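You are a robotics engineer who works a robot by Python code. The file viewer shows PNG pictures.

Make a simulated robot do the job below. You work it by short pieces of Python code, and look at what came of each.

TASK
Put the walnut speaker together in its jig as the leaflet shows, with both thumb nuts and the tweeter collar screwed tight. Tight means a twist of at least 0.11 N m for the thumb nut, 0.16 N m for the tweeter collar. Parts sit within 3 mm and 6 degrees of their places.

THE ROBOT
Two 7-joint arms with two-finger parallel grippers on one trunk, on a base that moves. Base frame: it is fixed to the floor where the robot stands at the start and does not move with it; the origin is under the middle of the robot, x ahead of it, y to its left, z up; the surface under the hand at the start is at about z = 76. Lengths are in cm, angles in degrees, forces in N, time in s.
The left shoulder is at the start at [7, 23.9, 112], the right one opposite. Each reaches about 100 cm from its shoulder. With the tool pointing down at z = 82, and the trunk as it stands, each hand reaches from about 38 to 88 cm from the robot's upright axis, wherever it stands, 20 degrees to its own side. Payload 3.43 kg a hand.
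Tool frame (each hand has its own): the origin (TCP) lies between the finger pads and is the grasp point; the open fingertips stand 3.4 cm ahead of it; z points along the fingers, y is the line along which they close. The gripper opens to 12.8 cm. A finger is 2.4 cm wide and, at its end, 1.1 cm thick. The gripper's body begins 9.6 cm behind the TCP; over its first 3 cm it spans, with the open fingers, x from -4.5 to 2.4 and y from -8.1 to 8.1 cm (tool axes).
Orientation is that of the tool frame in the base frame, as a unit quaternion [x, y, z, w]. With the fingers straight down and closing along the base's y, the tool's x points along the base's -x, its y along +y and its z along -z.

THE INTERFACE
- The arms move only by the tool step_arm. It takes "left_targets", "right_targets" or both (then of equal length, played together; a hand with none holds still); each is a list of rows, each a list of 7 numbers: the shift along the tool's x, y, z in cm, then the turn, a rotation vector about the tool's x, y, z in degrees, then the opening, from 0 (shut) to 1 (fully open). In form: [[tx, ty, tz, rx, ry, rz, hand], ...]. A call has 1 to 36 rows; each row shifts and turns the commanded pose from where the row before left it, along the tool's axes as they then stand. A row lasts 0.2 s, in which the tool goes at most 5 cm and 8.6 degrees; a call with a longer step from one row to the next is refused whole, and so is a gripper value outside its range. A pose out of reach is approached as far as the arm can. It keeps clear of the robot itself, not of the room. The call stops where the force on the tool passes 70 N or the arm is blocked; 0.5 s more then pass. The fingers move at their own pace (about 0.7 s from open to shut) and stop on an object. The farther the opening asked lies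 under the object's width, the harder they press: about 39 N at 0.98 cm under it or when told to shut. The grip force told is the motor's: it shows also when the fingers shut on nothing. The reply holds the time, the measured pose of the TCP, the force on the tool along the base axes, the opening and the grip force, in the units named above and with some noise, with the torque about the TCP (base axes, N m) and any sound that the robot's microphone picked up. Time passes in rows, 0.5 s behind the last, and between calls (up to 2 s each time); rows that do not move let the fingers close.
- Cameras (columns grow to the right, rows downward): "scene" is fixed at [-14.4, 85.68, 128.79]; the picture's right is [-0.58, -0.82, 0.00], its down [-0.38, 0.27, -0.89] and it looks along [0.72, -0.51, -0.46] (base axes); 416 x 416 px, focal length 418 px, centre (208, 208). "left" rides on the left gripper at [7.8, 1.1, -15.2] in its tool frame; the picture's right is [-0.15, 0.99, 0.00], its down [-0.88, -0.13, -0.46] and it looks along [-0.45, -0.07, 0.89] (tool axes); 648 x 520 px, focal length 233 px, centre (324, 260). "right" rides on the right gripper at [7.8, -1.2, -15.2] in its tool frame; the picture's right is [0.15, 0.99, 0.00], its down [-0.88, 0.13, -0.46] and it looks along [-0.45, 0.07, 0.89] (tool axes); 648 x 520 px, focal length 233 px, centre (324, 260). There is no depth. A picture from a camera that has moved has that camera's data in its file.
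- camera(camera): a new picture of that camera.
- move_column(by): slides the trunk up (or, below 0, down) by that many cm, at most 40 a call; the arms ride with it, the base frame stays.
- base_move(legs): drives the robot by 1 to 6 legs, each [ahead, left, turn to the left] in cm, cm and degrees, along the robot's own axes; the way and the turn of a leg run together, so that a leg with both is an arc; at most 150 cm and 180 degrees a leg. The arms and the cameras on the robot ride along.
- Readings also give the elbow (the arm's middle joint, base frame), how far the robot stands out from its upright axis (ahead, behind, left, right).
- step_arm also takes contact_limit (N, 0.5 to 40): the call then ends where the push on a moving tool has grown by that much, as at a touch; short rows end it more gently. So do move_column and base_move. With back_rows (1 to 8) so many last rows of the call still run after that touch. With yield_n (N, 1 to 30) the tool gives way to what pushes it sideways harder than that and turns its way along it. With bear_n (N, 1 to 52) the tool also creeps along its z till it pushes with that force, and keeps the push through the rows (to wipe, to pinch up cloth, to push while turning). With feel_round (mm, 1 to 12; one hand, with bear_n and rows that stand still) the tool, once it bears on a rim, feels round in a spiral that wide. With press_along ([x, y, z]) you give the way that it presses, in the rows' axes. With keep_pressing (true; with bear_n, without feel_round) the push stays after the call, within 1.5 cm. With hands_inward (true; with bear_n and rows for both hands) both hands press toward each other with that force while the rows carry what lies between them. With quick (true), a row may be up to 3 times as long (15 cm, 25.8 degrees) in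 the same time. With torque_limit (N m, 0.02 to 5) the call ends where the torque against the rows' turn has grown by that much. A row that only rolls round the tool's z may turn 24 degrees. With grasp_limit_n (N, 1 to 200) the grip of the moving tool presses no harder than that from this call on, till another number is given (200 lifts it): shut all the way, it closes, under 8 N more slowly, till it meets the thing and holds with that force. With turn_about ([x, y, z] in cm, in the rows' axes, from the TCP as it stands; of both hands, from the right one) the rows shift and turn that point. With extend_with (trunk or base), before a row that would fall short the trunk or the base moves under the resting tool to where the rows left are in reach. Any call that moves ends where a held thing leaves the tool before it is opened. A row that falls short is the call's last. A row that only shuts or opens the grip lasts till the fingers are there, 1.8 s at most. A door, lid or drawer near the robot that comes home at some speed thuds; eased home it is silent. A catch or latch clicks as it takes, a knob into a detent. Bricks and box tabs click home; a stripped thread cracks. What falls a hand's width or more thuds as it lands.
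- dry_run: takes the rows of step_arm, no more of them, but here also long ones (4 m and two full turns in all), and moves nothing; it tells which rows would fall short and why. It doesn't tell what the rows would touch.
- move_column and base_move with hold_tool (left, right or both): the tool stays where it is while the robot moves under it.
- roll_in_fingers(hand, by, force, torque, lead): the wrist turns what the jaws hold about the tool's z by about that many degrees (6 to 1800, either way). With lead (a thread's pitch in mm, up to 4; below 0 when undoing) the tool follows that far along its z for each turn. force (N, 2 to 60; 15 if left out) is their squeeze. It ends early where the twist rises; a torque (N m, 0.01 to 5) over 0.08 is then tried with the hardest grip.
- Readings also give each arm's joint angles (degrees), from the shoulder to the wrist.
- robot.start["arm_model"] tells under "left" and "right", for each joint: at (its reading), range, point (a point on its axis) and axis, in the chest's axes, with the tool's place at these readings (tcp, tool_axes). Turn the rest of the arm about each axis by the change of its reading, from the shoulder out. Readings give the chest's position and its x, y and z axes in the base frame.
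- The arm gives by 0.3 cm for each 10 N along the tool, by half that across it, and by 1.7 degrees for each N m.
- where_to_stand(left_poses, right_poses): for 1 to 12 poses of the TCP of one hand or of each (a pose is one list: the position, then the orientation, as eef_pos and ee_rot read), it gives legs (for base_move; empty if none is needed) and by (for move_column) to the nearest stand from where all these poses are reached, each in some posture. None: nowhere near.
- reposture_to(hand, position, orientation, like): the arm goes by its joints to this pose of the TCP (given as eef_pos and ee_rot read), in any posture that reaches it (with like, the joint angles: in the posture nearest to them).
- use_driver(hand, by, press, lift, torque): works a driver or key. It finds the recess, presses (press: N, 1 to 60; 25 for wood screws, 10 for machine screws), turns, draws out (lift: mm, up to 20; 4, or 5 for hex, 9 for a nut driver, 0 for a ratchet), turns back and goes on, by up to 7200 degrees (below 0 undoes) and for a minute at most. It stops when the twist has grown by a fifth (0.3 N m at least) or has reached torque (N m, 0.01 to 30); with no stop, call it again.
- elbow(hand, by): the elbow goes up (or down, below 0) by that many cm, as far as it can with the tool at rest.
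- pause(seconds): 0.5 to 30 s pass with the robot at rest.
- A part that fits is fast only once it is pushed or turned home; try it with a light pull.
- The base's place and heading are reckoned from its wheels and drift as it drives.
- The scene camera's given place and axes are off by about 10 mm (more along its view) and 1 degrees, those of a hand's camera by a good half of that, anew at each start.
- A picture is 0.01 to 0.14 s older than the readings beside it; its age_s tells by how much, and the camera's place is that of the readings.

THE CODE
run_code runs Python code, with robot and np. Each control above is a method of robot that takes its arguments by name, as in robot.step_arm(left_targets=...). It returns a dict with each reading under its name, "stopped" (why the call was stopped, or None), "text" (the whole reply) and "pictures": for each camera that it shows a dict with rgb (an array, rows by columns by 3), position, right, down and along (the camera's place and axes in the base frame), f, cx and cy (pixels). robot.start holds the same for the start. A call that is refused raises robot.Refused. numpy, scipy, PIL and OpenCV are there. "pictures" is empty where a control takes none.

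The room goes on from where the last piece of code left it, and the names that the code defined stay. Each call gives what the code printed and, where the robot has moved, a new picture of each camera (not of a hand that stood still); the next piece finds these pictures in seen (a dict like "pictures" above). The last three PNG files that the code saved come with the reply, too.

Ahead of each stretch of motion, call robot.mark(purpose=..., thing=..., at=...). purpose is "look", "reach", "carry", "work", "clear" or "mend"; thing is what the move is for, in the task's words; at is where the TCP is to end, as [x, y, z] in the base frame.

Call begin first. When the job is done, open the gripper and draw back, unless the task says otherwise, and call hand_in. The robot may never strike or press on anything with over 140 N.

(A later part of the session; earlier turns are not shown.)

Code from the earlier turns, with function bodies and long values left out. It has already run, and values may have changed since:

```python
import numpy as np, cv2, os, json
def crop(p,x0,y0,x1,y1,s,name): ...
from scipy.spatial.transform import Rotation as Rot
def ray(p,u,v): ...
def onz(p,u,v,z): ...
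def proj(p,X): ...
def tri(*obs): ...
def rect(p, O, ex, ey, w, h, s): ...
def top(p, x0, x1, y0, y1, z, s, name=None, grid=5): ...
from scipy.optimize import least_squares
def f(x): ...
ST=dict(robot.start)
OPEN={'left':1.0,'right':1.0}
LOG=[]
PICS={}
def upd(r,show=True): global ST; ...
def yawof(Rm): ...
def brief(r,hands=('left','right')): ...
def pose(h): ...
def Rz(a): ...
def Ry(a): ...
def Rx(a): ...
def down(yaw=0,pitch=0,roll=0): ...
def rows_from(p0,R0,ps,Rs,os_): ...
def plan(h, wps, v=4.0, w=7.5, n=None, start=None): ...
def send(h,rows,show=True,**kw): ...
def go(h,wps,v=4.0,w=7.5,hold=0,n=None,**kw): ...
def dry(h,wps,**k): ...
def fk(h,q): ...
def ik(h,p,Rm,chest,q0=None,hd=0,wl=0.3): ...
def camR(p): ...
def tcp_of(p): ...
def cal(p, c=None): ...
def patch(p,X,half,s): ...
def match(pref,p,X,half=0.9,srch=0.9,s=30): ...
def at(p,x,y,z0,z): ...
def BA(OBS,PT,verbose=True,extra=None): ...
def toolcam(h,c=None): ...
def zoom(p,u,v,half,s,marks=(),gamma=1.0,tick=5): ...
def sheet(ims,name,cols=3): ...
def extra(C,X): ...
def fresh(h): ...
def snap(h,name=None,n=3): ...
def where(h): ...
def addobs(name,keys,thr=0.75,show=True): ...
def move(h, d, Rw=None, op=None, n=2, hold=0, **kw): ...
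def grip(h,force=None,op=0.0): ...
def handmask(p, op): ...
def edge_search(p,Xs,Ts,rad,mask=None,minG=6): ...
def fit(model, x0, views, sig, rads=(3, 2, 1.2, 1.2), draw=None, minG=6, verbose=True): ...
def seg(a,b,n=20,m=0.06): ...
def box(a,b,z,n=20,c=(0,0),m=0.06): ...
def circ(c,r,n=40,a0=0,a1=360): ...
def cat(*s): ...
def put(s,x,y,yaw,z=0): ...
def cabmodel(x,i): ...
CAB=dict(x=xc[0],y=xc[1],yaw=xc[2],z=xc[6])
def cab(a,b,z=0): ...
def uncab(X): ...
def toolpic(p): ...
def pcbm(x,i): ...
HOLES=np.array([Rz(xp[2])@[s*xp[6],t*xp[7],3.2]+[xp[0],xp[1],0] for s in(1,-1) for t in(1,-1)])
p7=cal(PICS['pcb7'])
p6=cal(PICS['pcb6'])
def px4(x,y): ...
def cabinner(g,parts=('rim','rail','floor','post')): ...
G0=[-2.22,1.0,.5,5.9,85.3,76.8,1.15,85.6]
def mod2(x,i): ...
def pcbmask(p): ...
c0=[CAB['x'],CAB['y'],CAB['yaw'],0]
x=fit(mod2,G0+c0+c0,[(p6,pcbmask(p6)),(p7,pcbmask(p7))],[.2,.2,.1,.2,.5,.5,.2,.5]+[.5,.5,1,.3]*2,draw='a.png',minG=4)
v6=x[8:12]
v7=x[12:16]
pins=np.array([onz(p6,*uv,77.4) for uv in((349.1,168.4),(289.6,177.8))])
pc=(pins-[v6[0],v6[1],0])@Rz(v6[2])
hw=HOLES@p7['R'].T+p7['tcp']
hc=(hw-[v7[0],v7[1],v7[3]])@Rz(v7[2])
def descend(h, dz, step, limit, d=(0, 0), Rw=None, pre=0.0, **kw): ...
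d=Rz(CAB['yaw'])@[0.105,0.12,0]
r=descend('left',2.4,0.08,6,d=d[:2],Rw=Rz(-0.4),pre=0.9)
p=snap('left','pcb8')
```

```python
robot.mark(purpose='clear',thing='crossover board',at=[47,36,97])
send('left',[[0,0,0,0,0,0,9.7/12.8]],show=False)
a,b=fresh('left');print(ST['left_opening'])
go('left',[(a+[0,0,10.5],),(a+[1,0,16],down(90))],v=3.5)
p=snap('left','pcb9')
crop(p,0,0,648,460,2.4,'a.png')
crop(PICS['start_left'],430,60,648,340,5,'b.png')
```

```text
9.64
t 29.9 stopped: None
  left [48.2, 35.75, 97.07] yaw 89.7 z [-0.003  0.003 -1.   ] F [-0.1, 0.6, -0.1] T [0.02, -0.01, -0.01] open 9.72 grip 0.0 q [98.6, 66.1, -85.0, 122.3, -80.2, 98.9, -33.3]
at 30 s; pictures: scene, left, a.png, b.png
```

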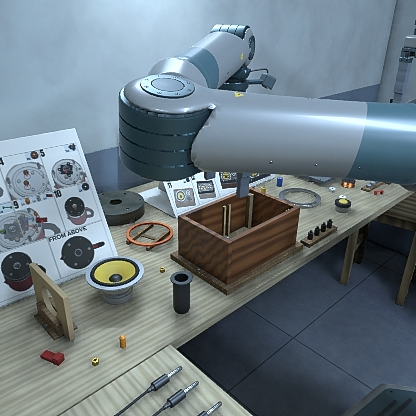

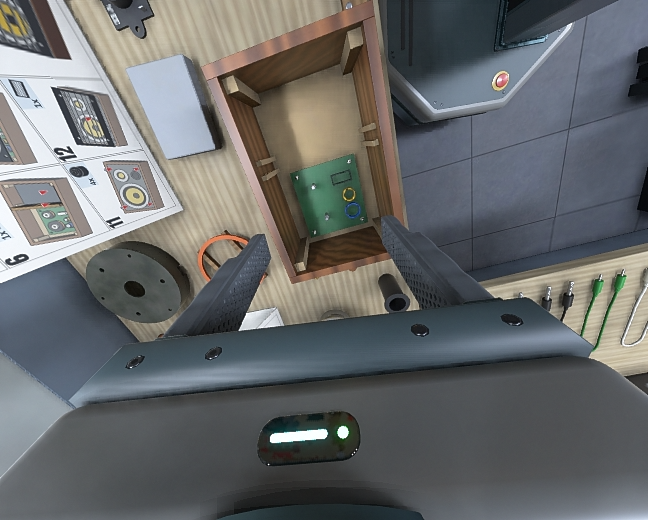

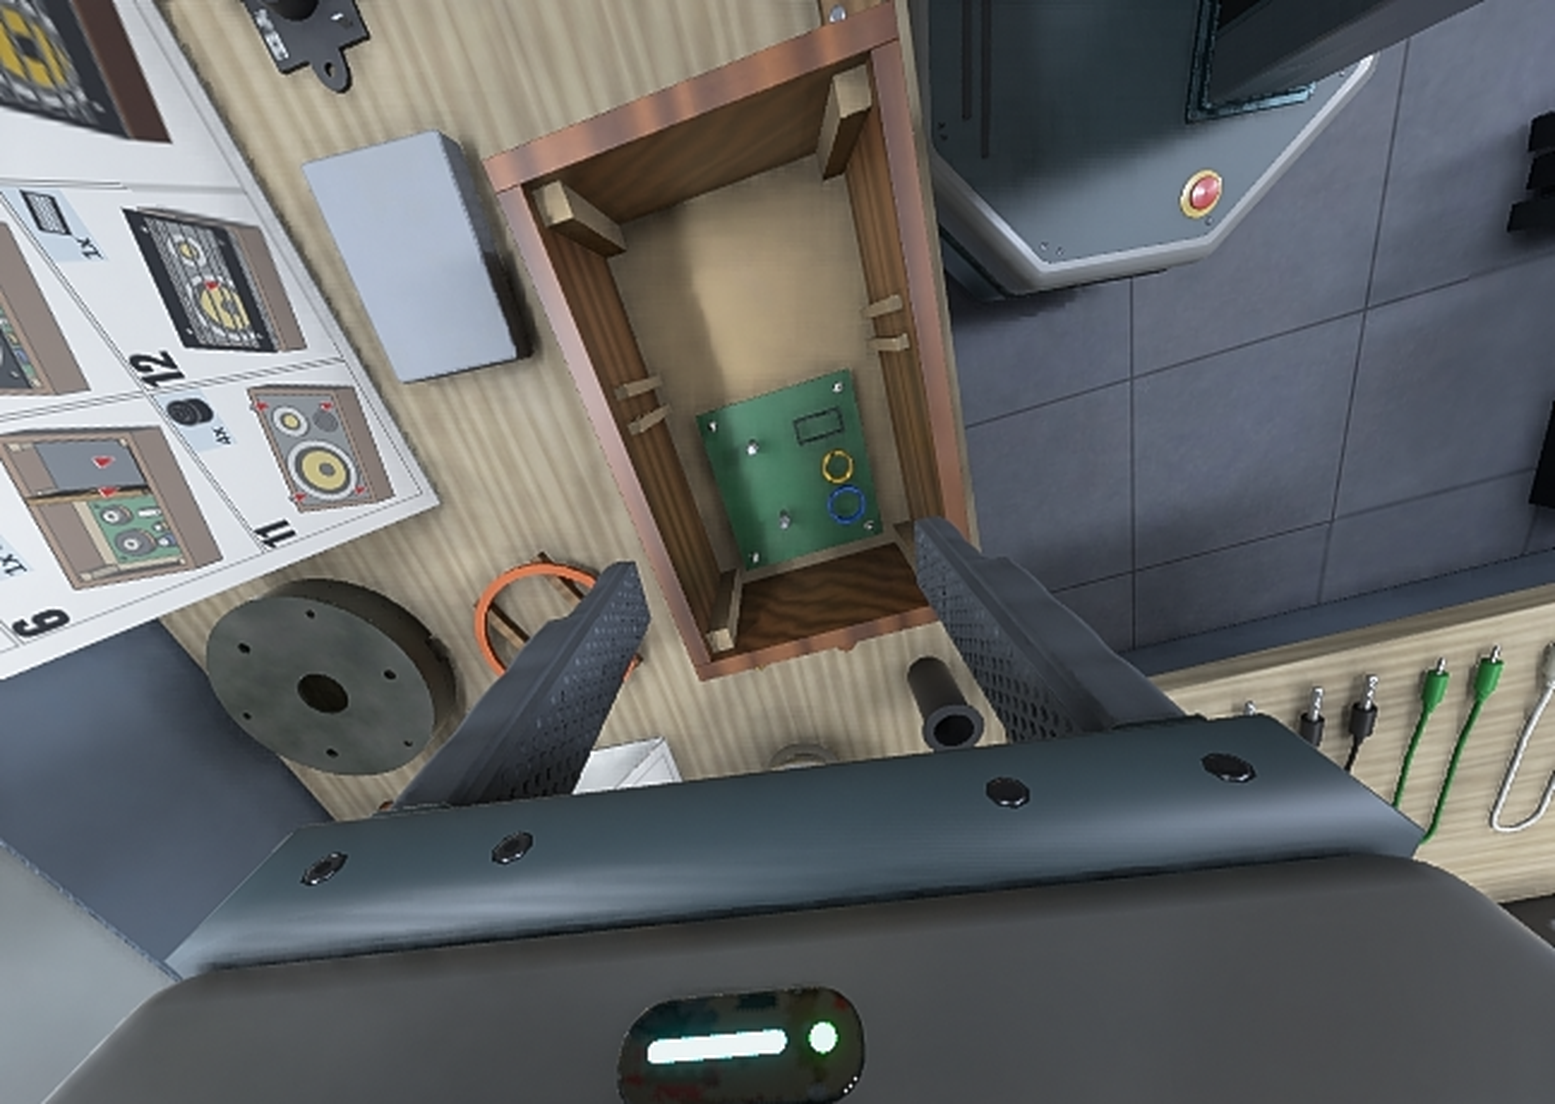

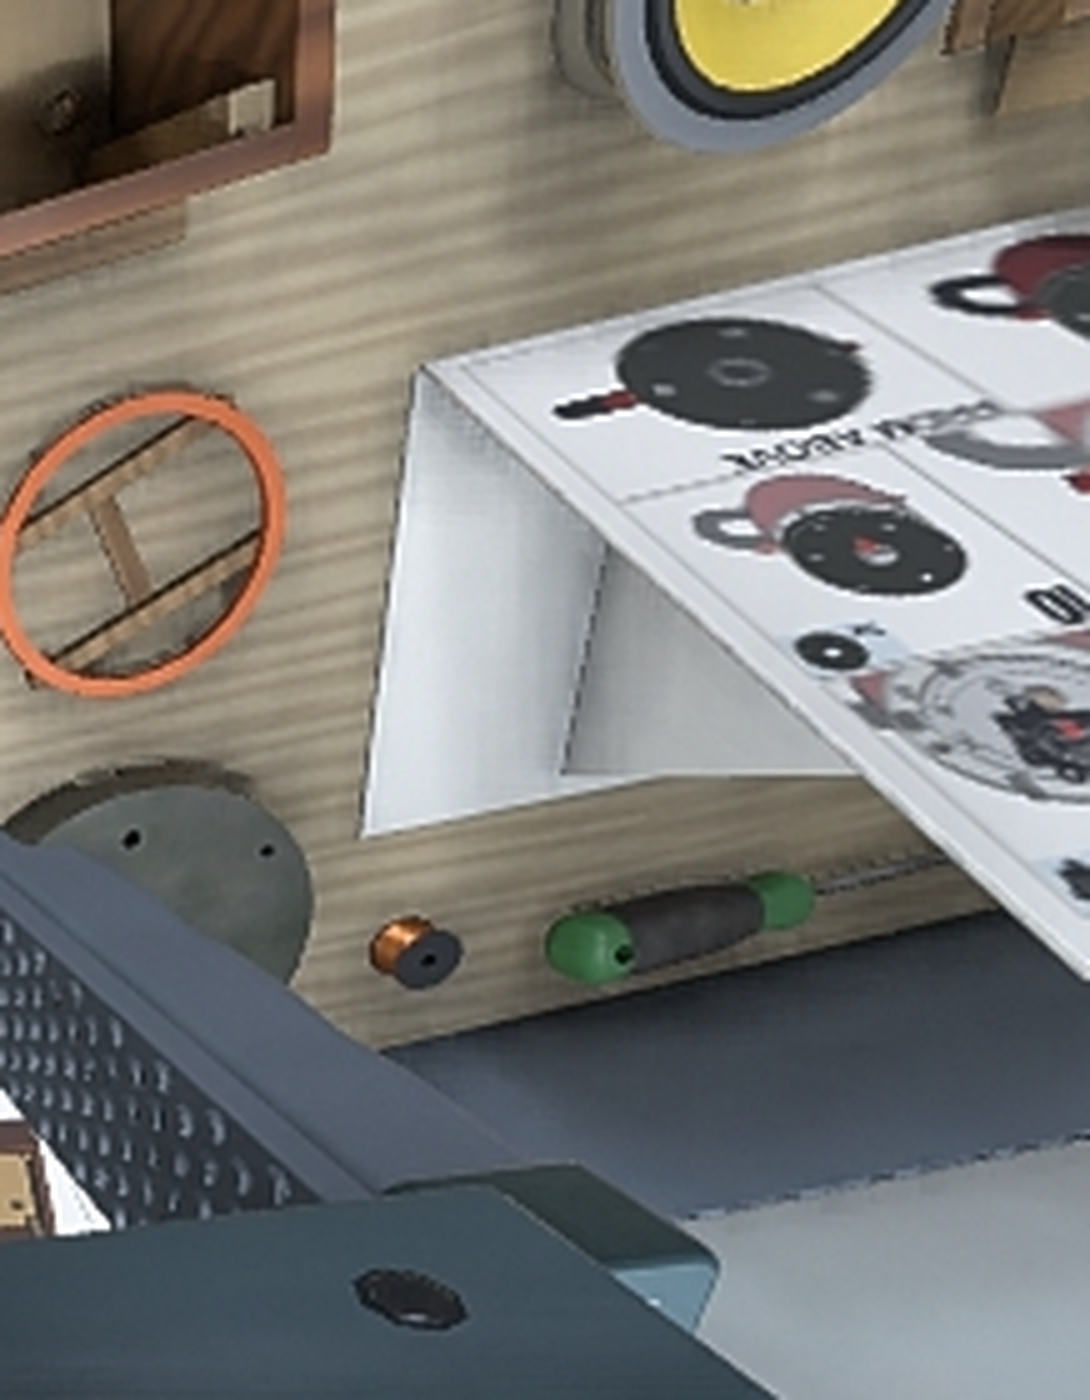

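```python
p9=cal(PICS['pcb9']);sl=cal(PICS['start_left']);lf=cal(PICS['leaf1']);p6=cal(PICS['pcb6']);p7=cal(PICS['pcb7']);p1c=cal(PICS['pcb1'])
def sl5(x,y): return 430+x/5,60+y/5
obs=[(p9,0/2.4,838/2.4),(p9,175/2.4,975/2.4),(sl,*sl5(690,1220)),(sl,*sl5(1085,1137)),(lf,648-1/4,(880-205)/4),(lf,648-455/4,(880-143)/4)]
def f(x):
    n=Rz(x[2])@[1,0,0];t=Rz(x[2])@[0,1,0];X0=np.array([x[0],60,x[1]]);r=[]
    for p,u,v in obs:
        m=np.cross(ray(p,u,v),t);r.append((X0-p['position'])@m/np.linalg.norm(m))
    return r
r=least_squares(f,[95,90,7.6]);print('wall x at y=60, z, yaw',r.x,r.fun.round(2))
print('coil top',tri((sl,*sl5(429,959)),(lf,648-85/4,(880-597)/4),(p7,51.5,395.5)))
print('coil top on z',[onz(sl,*sl5(429,959),z).round(2) for z in(77.5,78)],onz(sl,*sl5(395,941),76))
print('k leaflet BR',onz(sl,*sl5(420,365),76.1),'edge',onz(sl,*sl5(1088,205),76.1),'plate',onz(sl,*sl5(360,837),76.1),'strut',onz(sl,*sl5(563,773),76.2))
a=onz(sl,*sl5(420,365),76.1);b=onz(sl,*sl5(1088,205),76.1);e=(b-a)/np.linalg.norm(b-a);bk=np.array([e[1],-e[0],0]);print(bk)
d=ray(sl,*sl5(1088,985));t=((a-sl['position'])@e)/(d@e);Y=sl['position']+t*d;u=(Y-a)/np.linalg.norm(Y-a);print(Y,np.degrees(np.arcsin(u[2])),'top corner',a+30.3*u)
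print('estop',tri((p9,1202/2.4,193/2.4),(p6,505.5,111),(p1c,512.5,200.5)))
for z in(25,30,35): print(z,[onz(p9,x/2.4,y/2.4,z).round(1) for x,y in((1030,290),(1215,255),(935,170),(1187,122),(1313,97))])
print('dark disc',tri((p9,322/2.4,693/2.4),(p6,86.5,276.5)))
print('port top',tri((p9,951/2.4,728/2.4),(cal(PICS['pcb0']),1366/2.4,704/2.4)))
```

```text
wall x at y=60, z, yaw [91.38403052 89.63457905  6.58228686] [ 0.1   0.24 -0.11  0.05 -0.13 -0.15]
coil top (array([85.35, 60.05, 77.23]), [array([-0.8,  0.3]), array([-0.8, -2.1]), array([-1.4,  3.4])])
coil top on z [array([85.14, 60.01, 77.5 ]), array([84.85, 59.59, 78.  ])] [84.80330893 59.46150768 76.        ]
k leaflet BR [60.02128736 55.43143378 76.1       ] edge [58.25377707 78.3946574  76.1       ] plate [79.17403735 56.75580584 76.1       ] strut [77.3995249  65.01042672 76.2       ]
[0.9970508  0.07674434 0.        ]
[ 74.64967475  56.55740049 100.86640644] 59.35743481417198 top corner [ 75.41906786  56.61662171 102.16901773]
estop (array([-8.17, 19.93, 26.71]), [array([-0.2,  0.2]), array([ 0.6, -0.3]), array([-0.3,  0. ])])
25 [array([11.8, 27.2, 25. ]), array([-12.2,  26.8,  25. ]), array([24.1, 12.3, 25. ]), array([-6.3, 12.2, 25. ]), array([-20.8,  12.1,  25. ])]
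30 [array([13.8, 27.3, 30. ]), array([-8.8, 27. , 30. ]), array([25.4, 13.2, 30. ]), array([-3.2, 13.2, 30. ]), array([-16.9,  13.1,  30. ])]
35 [array([15.8, 27.4, 35. ]), array([-5.4, 27.1, 35. ]), array([26.7, 14.2, 35. ]), array([-0.1, 14.1, 35. ]), array([-13.,  14.,  35.])]
dark disc (array([82.37, 45.74, 78.37]), [array([0.2, 0.1]), array([-0.2, -0.2])])
port top (array([39.04, 52.1 , 83.08]), [array([ 0.8, -0.2]), array([-0.8,  0.5])])
at 30 s; pictures: none, as the robot has not moved
```

```python
def boxpts(x0,x1,y0,y1,z0,z1,st=1.2):
    g=[np.linspace(a,b,max(2,int(np.ceil((b-a)/st))+1)) for a,b in((x0,x1),(y0,y1),(z0,z1))]
    P=np.stack(np.meshgrid(*g,indexing='ij'),-1).reshape(-1,3);k=np.zeros(len(P),bool)
    for i in range(3): k|=(P[:,i]==g[i][0])|(P[:,i]==g[i][-1])
    return P[k]
def handpts(h,op):
    s=1 if h=='left' else -1
    D={'body':boxpts(-4.5,2.4,-8.1,8.1,-12.6,-9.6),'body2':np.vstack([boxpts(-4.5,4,-7.3,7.3,-16,-12.6),boxpts(-4.5,4.5,-4.5,4.5,-20,-16)]),'cam':boxpts(4.5,10.5,s*1.1-2.6,s*1.1+2.6,-19,-13.3)}
    D['fing']=np.vstack([boxpts(-1.2,1.2,*sorted((t*op/2,t*(op/2+th))),z0,z1,.8) for t in(-1,1) for th,z0,z1 in((1.1,-1,3.4),(1.65,-9.6,-1))]);return D
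def obox(c,Rm,hs): return (np.array(c,float),np.array(Rm,float),np.array(hs,float))
def dbox(P,o):
    q=np.abs((P-o[0])@o[1])-o[2];return np.linalg.norm(np.maximum(q,0),axis=1)+np.minimum(q.max(1),0)
def leaflet(BRc,yaw):
    Rm=Rz(yaw)@Ry(-60);return obox(np.array(BRc)+Rm@[15.1,21.1,0],Rm,[15.2,21.2,.25])
OB={'kleaf':leaflet([60.0,55.4,76],4.4),'sleaf':leaflet([75.3,-6.9,76],7.6),'kstrut':obox([70,65,84],Rz(4.4),[7.5,.3,8]),'sstrut':obox([81,27,84],Rz(7.6),[7.5,.3,8]),
'wall':obox(np.array([91.3,60,100])+Rz(7.6)@[5,0,0],Rz(7.6),[5,200,100]),'disc':obox([82.4,45.7,77.2],Rz(0),[7,7,1.3]),'driver':obox([85.3,73,77.5],Rz(5),[1.7,8.3,1.6]),
'woofer':obox([48,61,79],Rz(0),[5,5,3.2]),'port':obox([39,52.1,79.6],Rz(0),[1.9,1.9,3.6]),'brace':obox([45.5,75,81],Rz(0),[7,2,5]),'foam':obox([64.8,22.3,77.6],Rz(2),[3.8,5.1,1.7])}
def cabobs():
    for n,(a,b,ha,hb) in dict(cN=(-7,0,.5,11.5),cF=(7,0,.5,11.5),cR=(0,-11,7.5,.5),cL=(0,11,7.5,.5)).items(): OB[n]=obox(cab(a,b,81.4),Rz(CAB['yaw']),[ha,hb,5.4])
cabobs()
def clear(h,p,Rm,op,elbow=None,skip=(),top_=3):
    out=[];D={k:v@Rm.T+p for k,v in handpts(h,op).items()};W=p-23.6*Rm[:,2]
    for n,o in OB.items():
        if n in skip: continue
        for k,P in D.items(): out.append((round(float(dbox(P,o).min()),1),k,n))
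        out.append((round(float(dbox(W[None],o)[0]-5),1),'wrist',n))
        if elbow is not None: out.append((round(float(dbox(W+(np.array(elbow)-W)*np.linspace(0,1,20)[:,None],o).min()-5),1),'forearm',n))
    return sorted(out)[:top_]
CH=np.array(ST['chest position'])-[0,0,.7]
coil=np.array([85.1,59.9,76.])
for ph in(35,40,45):
  for az in(45,50,55,60):
    Rm=down(az,ph);c,s=np.cos(np.radians(ph)),np.sin(np.radians(ph))
    tcp=coil-(3.4*s-1.2*c)*(Rz(az)@[1,0,0])+[0,0,.2+3.4*c+1.2*s]
    q,e,el=ik('left',tcp,Rm,CH,q0=[85,40,-90,40,-100,60,-120])
    print(ph,az,tcp.round(1),q,e,el,clear('left',tcp,Rm,4.5,el))
```

```text
35 45 [84.4 59.2 79.7] [  83.   39.  -99.   43. -115.   57. -118.] 0.0 [ 42.  49. 106.] [(0.9, 'fing', 'driver'), (1.6, 'body', 'kstrut'), (1.6, 'body2', 'kleaf')]
35 50 [84.5 59.2 79.7] [  83.   37.  -99.   40. -116.   59. -114.] 0.0 [ 43.  47. 106.] [(1.2, 'fing', 'driver'), (2.3, 'body', 'kstrut'), (2.3, 'body2', 'kleaf')]
35 55 [84.5 59.1 79.7] [  83.   34. -100.   36. -115.   61. -111.] 0.0 [ 44.  46. 106.] [(1.4, 'fing', 'driver'), (2.1, 'body', 'wall'), (2.4, 'fing', 'wall')]
35 60 [84.6 59.1 79.7] [  83.   31. -100.   30. -115.   62. -110.] 0.0 [ 45.  43. 106.] [(1.4, 'body', 'wall'), (1.7, 'fing', 'driver'), (2.3, 'fing', 'wall')]
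40 45 [84.2 59.  79.6] [  83.   41. -101.   50. -123.   55. -109.] 0.0 [ 41.  50. 106.] [(1.1, 'fing', 'driver'), (1.5, 'body2', 'kleaf'), (2.4, 'body', 'kstrut')]
40 50 [84.3 58.9 79.6] [  83.   39. -102.   47. -123.   58. -105.] 0.0 [ 42.  49. 106.] [(1.3, 'fing', 'driver'), (2.4, 'body2', 'kleaf'), (2.5, 'fing', 'wall')]
40 55 [84.4 58.9 79.6] [  83.   36. -103.   43. -122.   60. -102.] 0.0 [ 43.  47. 106.] [(1.6, 'fing', 'driver'), (2.4, 'fing', 'wall'), (2.8, 'body2', 'kleaf')]
40 60 [84.5 58.8 79.6] [  83.   33. -103.   38. -121.   62. -100.] 0.0 [ 44.  45. 106.] [(1.8, 'fing', 'driver'), (2.2, 'body', 'wall'), (2.4, 'fing', 'wall')]
45 45 [84.  58.8 79.5] [  83.   43. -103.   56. -131.   55. -100.] 0.0 [ 40.  51. 106.] [(1.2, 'fing', 'driver'), (1.8, 'body2', 'kleaf'), (2.3, 'fing', 'disc')]
45 50 [84.1 58.7 79.5] [  83.   40. -104.   53. -130.   58.  -97.] 0.0 [ 41.  49. 106.] [(1.4, 'fing', 'driver'), (2.2, 'body2', 'kleaf'), (2.3, 'fing', 'disc')]
45 55 [84.2 58.6 79.5] [  83.   37. -105.   49. -129.   60.  -94.] 0.0 [ 42.  48. 106.] [(1.7, 'fing', 'driver'), (2.4, 'fing', 'disc'), (2.5, 'body2', 'kleaf')]
45 60 [84.3 58.6 79.5] [  83.   34. -106.   44. -127.   63.  -92.] 0.0 [ 44.  46. 106.] [(2.0, 'fing', 'driver'), (2.5, 'fing', 'disc'), (2.5, 'fing', 'wall')]
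at 30 s; pictures: none, as the robot has not moved
```

```python
def pathcheck(h,wps,skip=(),show=4,**k):
    rows,ps,Rs=plan(h,wps,**k);q=ST[h+'_joint angles'];out=[];CH=np.array(ST['chest position'])-[0,0,.7];worst=0
    for i,(a,b,rw) in enumerate(zip(ps,Rs,rows)):
        q,e,el=ik(h,a,b,CH,q0=q,hd=ST['robot x, y, heading'][2],wl=0.02);worst=max(worst,e)
        c=clear(h,a,b,rw[6]*12.8,el,skip,1)[0];out.append((c,i,a.round(0).tolist()))
    print(len(rows),'rows; ik',worst,q,robot.dry_run(**{h+'_targets':rows[:36]})['text'])
    for o in sorted(out)[:show]: print('   ',o)
def slant(center,az,ph,lift=0.2):
    c,s=np.cos(np.radians(ph)),np.sin(np.radians(ph))
    return np.array(center)-(3.4*s-1.2*c)*(Rz(az)@[1,0,0])+[0,0,lift+3.4*c+1.2*s],down(az,ph)
g,Rg=slant(coil,53,38);print(g)
pre=g-5.5*Rg[:,2]+[0,0,0.5];print(pre)
fresh('left')
w=[((62,37,95),down(70,20),7),((73,44,91),down(57,36),5),((79,51.5,87.5),Rg,4.6),(pre,Rg,4.6)]
pathcheck('left',w+[(g,Rg)],show=8)
```

```text
[84.40933535 58.98345705 79.61803033]
[82.37150656 56.27916691 84.45208948]
14 rows; ik 0 [  83.   37. -101.   43. -120.   60. -107.] every row is in reach
    ((-0.2, 'body', 'kleaf'), 10, [81.0, 55.0, 86.0])
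    ((0.0, 'body2', 'kleaf'), 11, [83.0, 57.0, 83.0])
    ((1.4, 'fing', 'driver'), 13, [84.0, 59.0, 80.0])
    ((1.7, 'body', 'sleaf'), 8, [76.0, 48.0, 89.0])
    ((1.8, 'body2', 'kleaf'), 12, [84.0, 58.0, 81.0])
    ((2.3, 'body', 'kleaf'), 9, [79.0, 51.0, 88.0])
    ((3.9, 'body', 'sleaf'), 7, [74.0, 45.0, 91.0])
    ((4.9, 'fing', 'sleaf'), 6, [71.0, 42.0, 92.0])
at 30 s; pictures: scene
```

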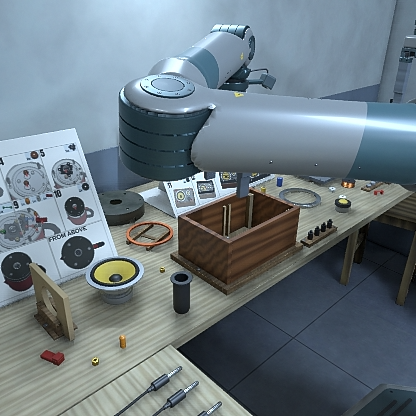

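```python
from scipy.optimize import minimize
HP=np.vstack([boxpts(-4.5,2.4,-8.1,8.1,-12.6,-9.6,1.8),boxpts(-4.5,4,-7.3,7.3,-16,-12.6,1.8),boxpts(-4.5,4.5,-4.5,4.5,-20,-16,2.3),boxpts(4.5,10.5,-1.5,3.7,-19,-13.3,2.6)])
FP=np.vstack([boxpts(-1.2,1.2,-3.4,3.4,-1,3.4,2.4),boxpts(-1.2,1.2,-4,4,-9.6,-1,3)])
keys=['kleaf','sleaf','kstrut','wall','disc']
def clr(p,Rm):
    P=HP@Rm.T+p;F=FP@Rm.T+p;W=p-23.6*Rm[:,2]
    return min(min(dbox(P,OB[k]).min(),dbox(F,OB[k]).min()+(1.0 if k=='disc' else 0),dbox(W[None],OB[k])[0]-5) for k in keys)
s0=np.array([62,39,95,75,15.]);s1=np.r_[g+[-0.3,-0.5,2.6],54,38]
def cost(x,ret=False):
    K=np.vstack([s0,x.reshape(-1,5),s1]);t=np.linspace(0,len(K)-1,25);V=np.stack([np.interp(t,np.arange(len(K)),K[:,i]) for i in range(5)],1)
    c=np.array([clr(v[:3],down(v[3],v[4])) for v in V]);Wd=max(np.linalg.norm(v[:3]-23.6*down(v[3],v[4])[:,2]-[7,24,112]) for v in V)
    if ret: return c.round(1),Wd
    dK=np.diff(K,axis=0)*[1,1,1,.3,.3]
    return (np.maximum(3.6-c,0)**2).sum()+0.002*(dK**2).sum()+max(0,Wd-73.5)**2
x0=np.array([[72,45,91,70,28],[79,51,86,68,35],[83,55,83.5,60,38.]]).ravel()
r=minimize(cost,x0,method='Powell',options=dict(maxfev=2500,xtol=.1,ftol=1e-3));K=r.x.reshape(-1,5);print(K.round(1),cost(r.x,True))
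```

```text
[[62.5 46.6 94.3 66.8  2.6]
 [80.  52.  85.8 70.8 29.5]
 [84.5 57.3 79.3 58.2 39.6]] (array([11.5, 11.7, 12. , 12.3, 11.4, 10.3,  9.2,  6.8,  4.5,  3.9,  4.2,
        3.2,  2.2,  1.9,  2. ,  2.1,  2.6,  2.8,  2.4,  2.6,  2.6,  2.4,
        2. ,  1.7,  1.4]), np.float64(73.92914987024479))
at 30 s; pictures: none, as the robot has not moved
```

```python
g,Rg=slant(coil,55,39)
w=[((64,41,95),down(78,12),7),((75,47.5,89.5),down(72,25),5.2),((80,51,85.6),down(69,30),4.6)]
pathcheck('left',w+[((82.8,55,82.2),down(62,36)),(g,Rg)],show=8)
robot.mark(purpose='reach',thing='small coil',at=g.tolist())
go('left',w)
p=snap('left','sc0');print(p['tcp'],ST['left_elbow'])
crop(p,200,60,560,330,4,'a.png')
crop(snap('scene'),20,40,240,260,5,'b.png')
```

```text
14 rows; ik 0 [  83.   36. -102.   42. -121.   60. -104.] every row is in reach
    ((0.5, 'body2', 'sleaf'), 9, [79.0, 50.0, 86.0])
    ((1.5, 'fing', 'driver'), 13, [84.0, 59.0, 80.0])
    ((1.7, 'body2', 'sleaf'), 8, [76.0, 48.0, 89.0])
    ((1.7, 'cam', 'sleaf'), 10, [81.0, 53.0, 84.0])
    ((1.7, 'fing', 'disc'), 11, [83.0, 56.0, 82.0])
    ((2.4, 'body2', 'kleaf'), 12, [84.0, 58.0, 80.0])
    ((3.1, 'body', 'sleaf'), 7, [73.0, 46.0, 91.0])
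    ((5.5, 'fing', 'cF'), 3, [60.0, 39.0, 96.0])
t 33.1 stopped: None
  left [80.03, 51.01, 85.71] yaw 69.2 z [ 0.174  0.472 -0.864] F [0.2, -0.1, 0.3] T [0.02, -0.01, 0.02] open 4.59 grip 0.1 q [90.3, 37.8, -99.8, 57.0, -115.1, 82.2, -87.8]
[79.98620277 51.25027301 85.74756318] [42.81, 47.76, 110.94]
at 33 s; pictures: scene, left, a.png, b.png
```

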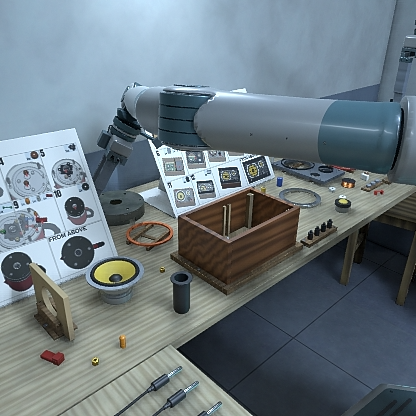

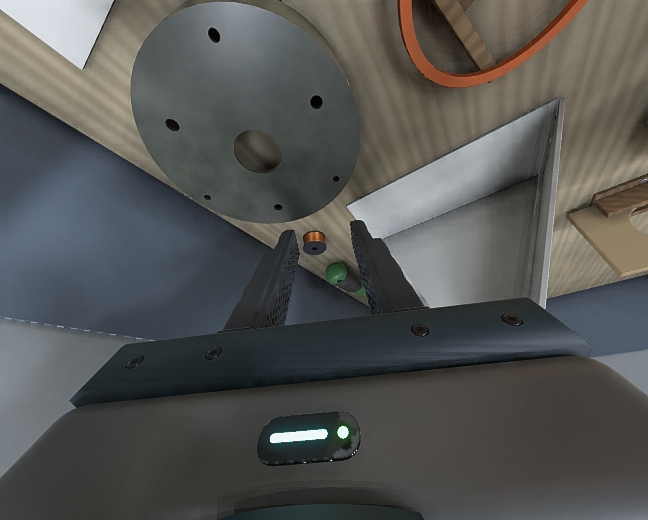

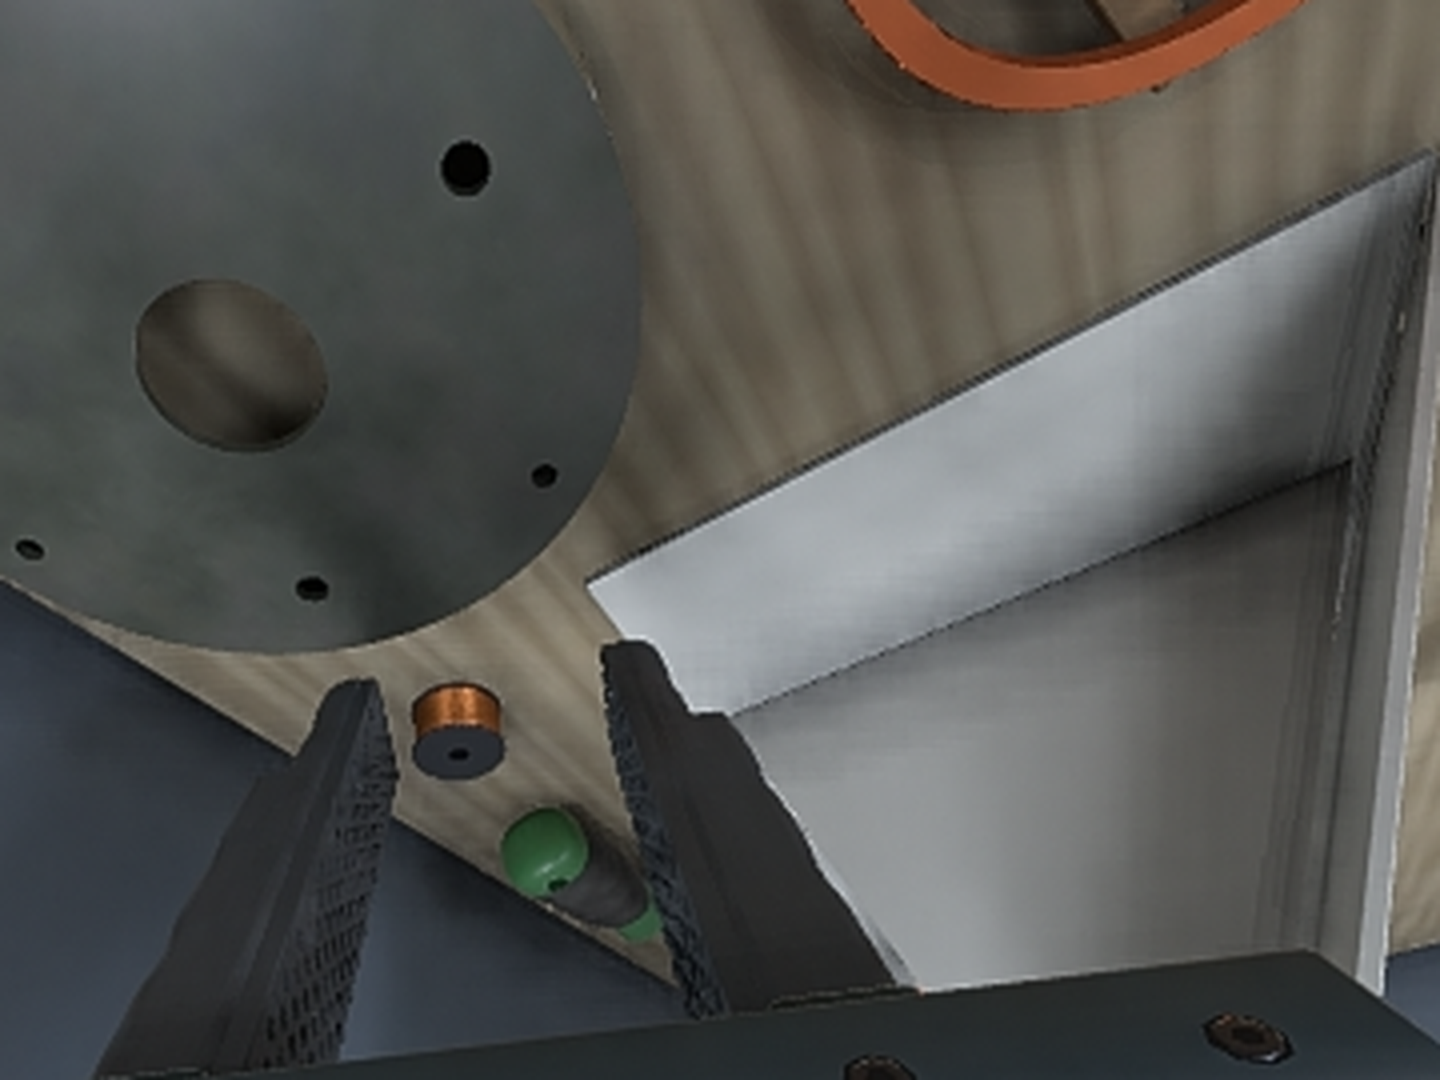

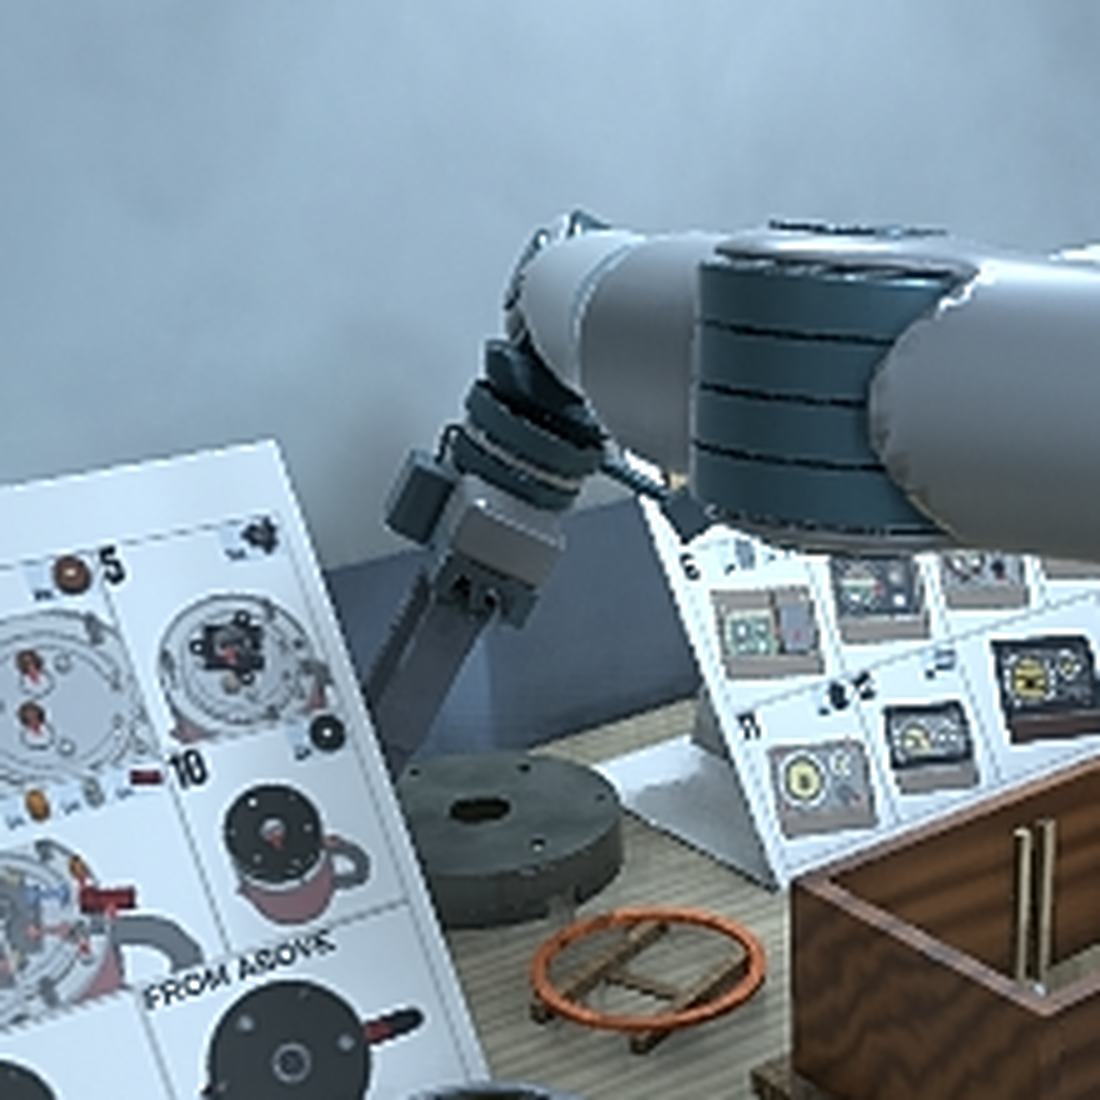

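```python
ps=cal(PICS['sc0'])
X_,e=tri((ps,200+458.5/4,60+754/4),(sl,*sl5(429,959)));print(X_,e)
def arc_toward(p,c,r,n=16,half=70,away=False):
    a=np.degrees(np.arctan2(*(np.array(p['position'])-c)[[1,0]]))+(180 if away else 0);return circ(c,r,n,a-half,a+half)
def cylmodel(views,zb=76.0,hole=True):
    def m(x,i):
        cx,cy,zt,r,rh=x;S_=[circ((cx,cy,zt),r,30),arc_toward(views[i][0],np.array((cx,cy,zb)),r)]
        if hole: S_.append(circ((cx,cy,zt),rh,10))
        return cat(*S_)
    return m
V=[(ps,None),(sl,None)]
xs=fit(cylmodel(V),[X_[0],X_[1],X_[2],1.5,.33],V,[.5,.5,.5,.3,.1],rads=(1.5,1.2,1),draw='a.png')
V=[(ps,handmask(ps,4.6)),(cal(PICS['pcb9']),None),(p6,None)]
xd=fit(cylmodel(V),[82.4,45.7,78.4,6.8,1.3],V,[.5,.5,.5,.5,.3],rads=(3,2,1.2))
```

```text
[85.22 60.06 77.45] [array([ 0.3, -0.2]), array([0. , 0.2])]
fit [85.096, 59.791, 77.697, 1.491, 0.28] n 110 med|e| 0.12
fit [81.864, 45.649, 78.861, 6.779, 1.675] n 42 med|e| 0.18
at 33 s; pictures: a.png
```

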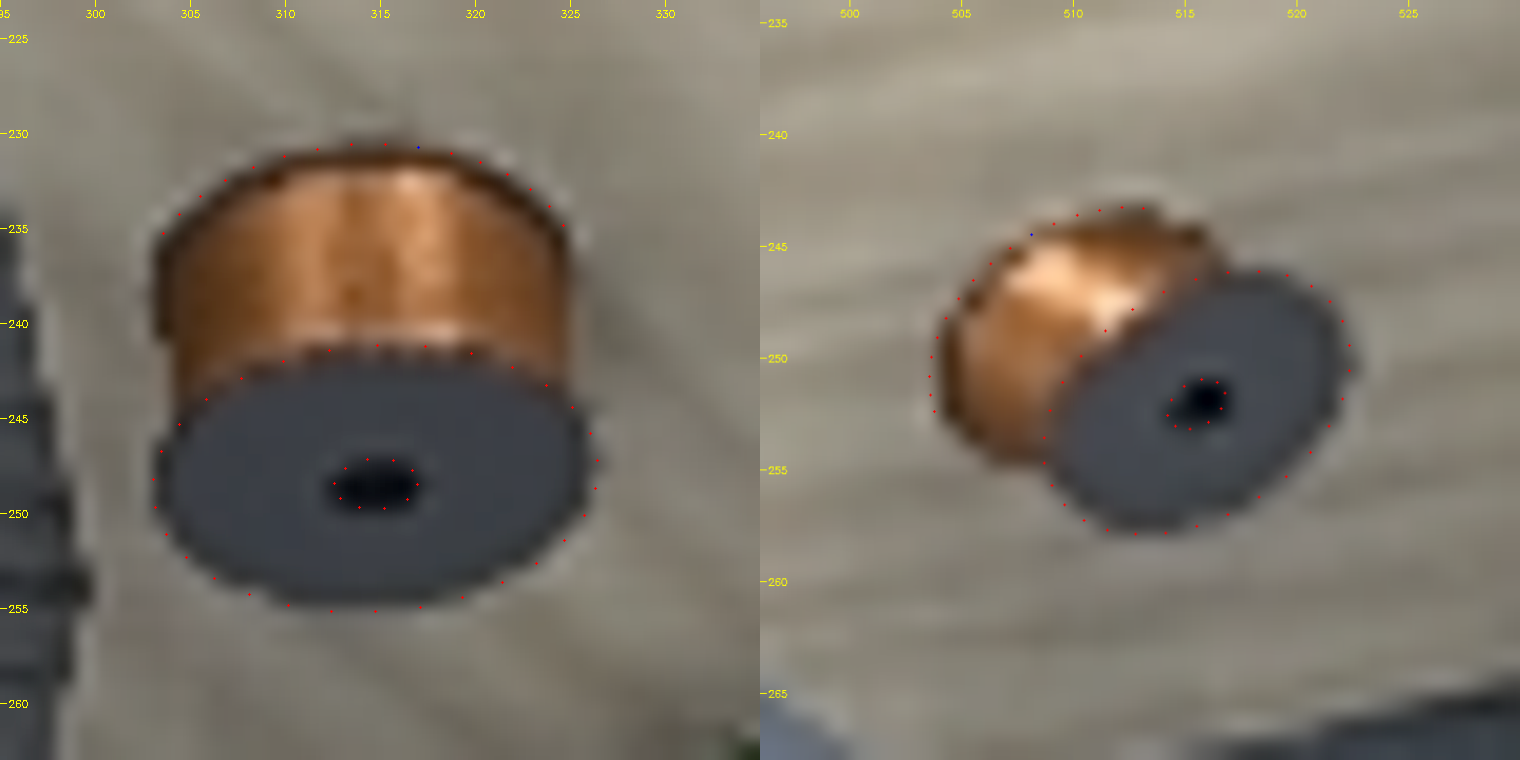

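```python
coil=np.array([85.15,59.88,76.0]);OB['disc']=obox([81.9,45.7,77.4],Rz(0),[6.8,6.9,1.5])
g,Rg=slant(coil,55,39,lift=0.25)
wv=[((82.6,55.3,82.6),down(62,36)),(g+[-0.35,-0.5,0.8],Rg),(g,Rg)]
pathcheck('left',wv,show=6,v=2,w=5)
```

```text
7 rows; ik 0 [  84.   37. -102.   43. -121.   61. -104.] every row is in reach
    ((1.4, 'fing', 'disc'), 2, [82.0, 54.0, 83.0])
    ((1.5, 'fing', 'driver'), 6, [84.0, 59.0, 80.0])
    ((1.7, 'body2', 'kleaf'), 4, [84.0, 58.0, 81.0])
    ((1.7, 'body2', 'sleaf'), 0, [80.0, 52.0, 85.0])
    ((1.9, 'cam', 'sleaf'), 1, [81.0, 53.0, 85.0])
    ((1.9, 'fing', 'driver'), 5, [84.0, 59.0, 80.0])
at 33 s; pictures: scene
```

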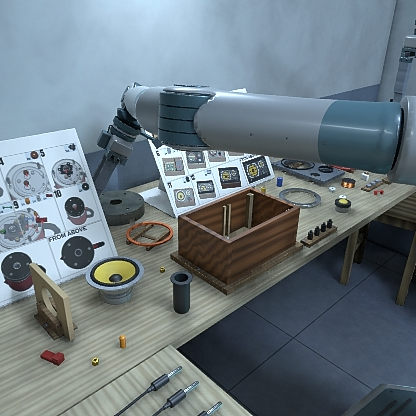

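```python
r=go('left',wv,v=2,w=5,contact_limit=5)
p=snap('left','sc1');print(p['tcp'],g)
V=[(p,handmask(p,4.4))]
x1=fit(cylmodel(V),[*coil[:2],77.6,1.5,.3],V,[.5,.5,.05,.02,.02],rads=(4,2,1.2),draw='a.png')
print('coil in tool',(np.array([x1[0],x1[1],76])-p['tcp'])@p['R'],(np.array([x1[0],x1[1],77.6])-p['tcp'])@p['R'])
crop(p,220,150,440,310,6,'b.png')
```

```text
t 38.5 stopped: None
  left [84.6, 58.77, 79.66] yaw 54.9 z [ 0.358  0.517 -0.777] F [-0.1, 0.3, -0.6] T [0.0, -0.04, 0.0] open 4.59 grip 0.0 q [83.6, 37.0, -102.2, 44.3, -121.5, 60.8, -102.9]
[84.52079694 58.81644656 79.60614539] [84.45762775 58.89118996 79.64748074]
fit [85.364, 59.799, 77.564, 1.501, 0.312] n 22 med|e| 0.35
coil in tool [ 1.26280212 -0.13307903  3.61499578] [ 0.25759698 -0.12948912  2.37018666]
at 39 s; pictures: scene, left, a.png, b.png
```

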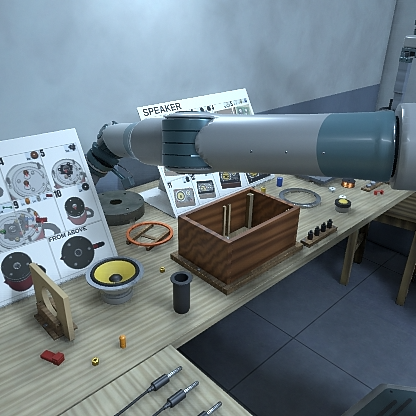

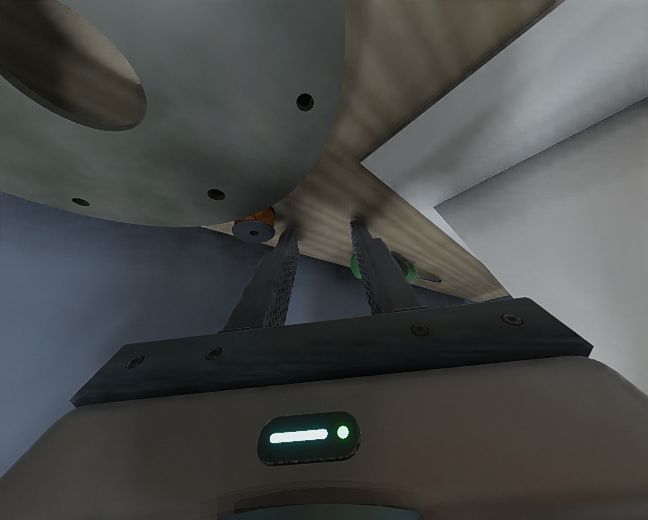

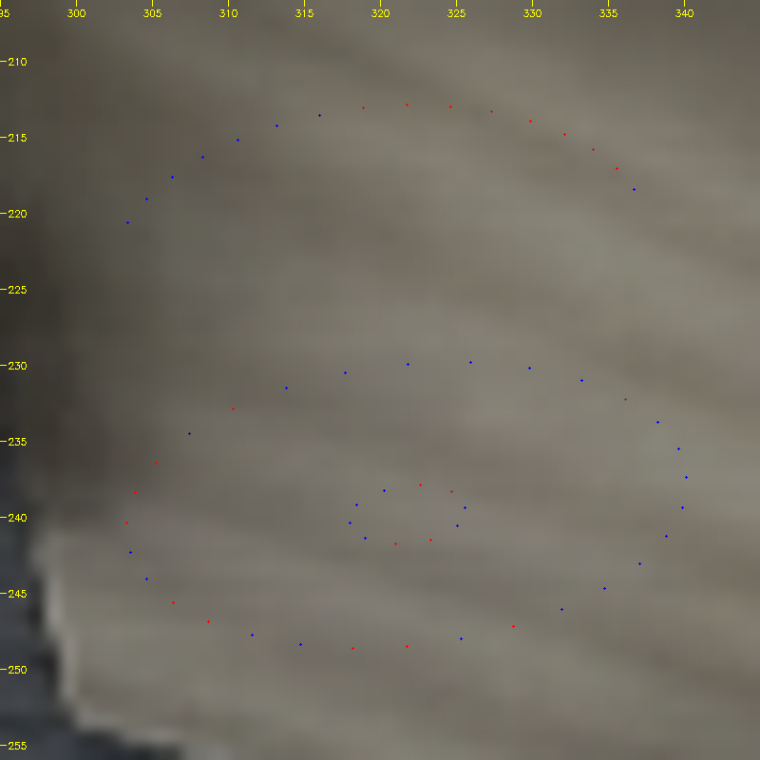

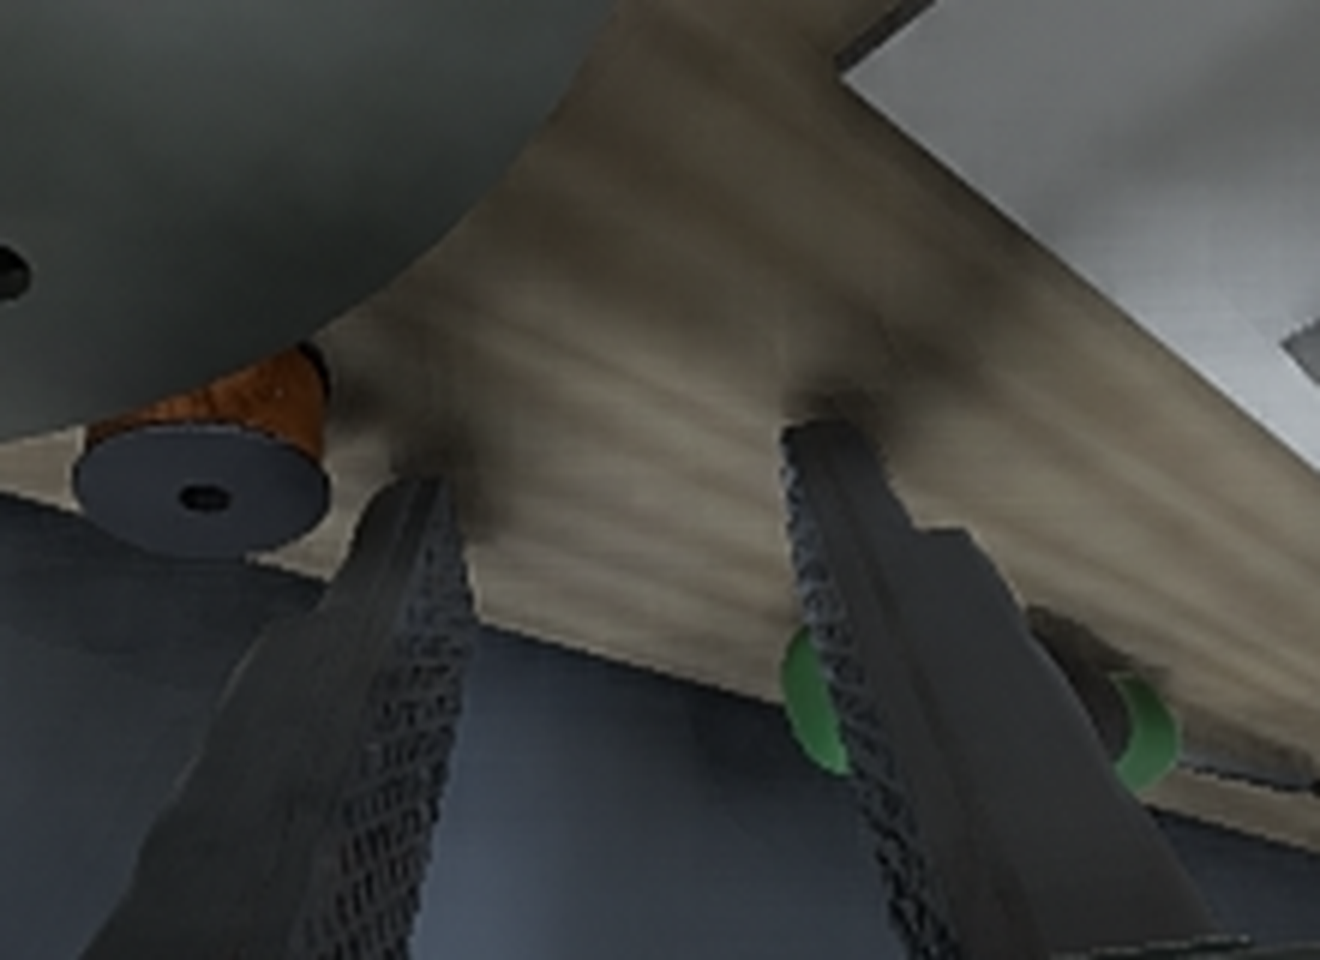

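```python
p=cal(PICS['sc1'])
print('coil now',onz(p,254,233,77.6),'before',onz(ps,314.6,248.5,77.6))
print('plate corner',onz(p,360,163,76.3),onz(ps,200+586/4,60+582/4,76.3))
print('disc holes now',[onz(p,*uv,78.86).round(1) for uv in((305,101.5),(216,194.5),(80.5,202),(62,50))])
print('disc holes before',[onz(ps,*uv,78.86).round(1) for uv in((336,179),(278,207),(207.5,197),(258,151),(316.5,102))])
print('bench edge',onz(p,200,227,76),onz(p,300,254,76),onz(p,470,302,76))
a=top(p,72,96,42,72,77.6,26,grid=2);b=top(ps,72,96,42,72,77.6,26,grid=2)
sheet([b,a],'a.png',2)
rows,ps_,Rs_=plan('left',wv,v=2,w=5,start=(PICS['sc0']['tcp'],PICS['sc0']['R']))
for a,b in zip(ps_,Rs_): print(a.round(1),'coil top in tool',((np.array([85.15,59.88,77.6])-a)@b).round(1),'lowest tip',(a+b@[1.2,0,3.4]).round(1))
print(LOG[-1]['text'][-400:])
```

```text
coil now [87.80617016 55.07766551 77.6       ] before [85.18021278 59.89506715 77.6       ]
plate corner [79.26781309 56.56808006 76.3       ] [79.07858636 56.52672491 76.3       ]
disc holes now [array([78.1, 50.7, 78.9]), array([84.3, 50.7, 78.9]), array([88.8, 46.4, 78.9]), array([81.7, 45.3, 78.9])]
disc holes before [array([78. , 50.9, 78.9]), array([84. , 50.8, 78.9]), array([88.4, 46.7, 78.9]), array([81.9, 45.6, 78.9]), array([76.6, 45. , 78.9])]
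bench edge [91.83886512 52.80942834 76.        ] [90.49451632 62.31360803 76.        ] [ 84.25271501 113.05881011  76.        ]
[80.3 51.7 85.3] coil top in tool [-4.  -1.5 11.4] lowest tip [80.6 52.4 81.8]
[81.  52.7 84.6] coil top in tool [-3.2 -0.9 10.3] lowest tip [81.4 53.5 81. ]
[82.  54.3 83.4] coil top in tool [-2.  -0.3  8.4] lowest tip [82.4 55.1 79.9]
[82.9 55.9 82.2] coil top in tool [-0.9 -0.   6.5] lowest tip [83.4 56.8 78.8]
[83.7 57.6 81.1] coil top in tool [0.1 0.  4.4] lowest tip [84.3 58.6 77.7]
[84.2 58.5 80.2] coil top in tool [ 0.4 -0.   3.1] lowest tip [84.9 59.5 76.8]
[84.5 58.9 79.6] coil top in tool [ 0.4 -0.   2.4] lowest tip [85.2 59.9 76.3]
_joint angles: [93.9, 48.8, -60.0, 123.5, -68.3, 115.3, -99.7]
right_elbow: [37.37, -54.49, 114.86]
left joints allow a turn about the tool's z of: [70.0, -290.0]
trunk travel left (down, up): [-59.4, 34.6]
robot x, y, heading: [-0.27, -0.34, -0.1]
stands out: [89.1, 29.9, 63.2, 62.4]
chest position: [0.52, 0.06, 111.16]
chest axes: [[1.0, 0.0, -0.0044], [0.0, 1.0, -0.0003], [0.0044, 0.0003, 1.0]]
at 39 s; pictures: a.png
```

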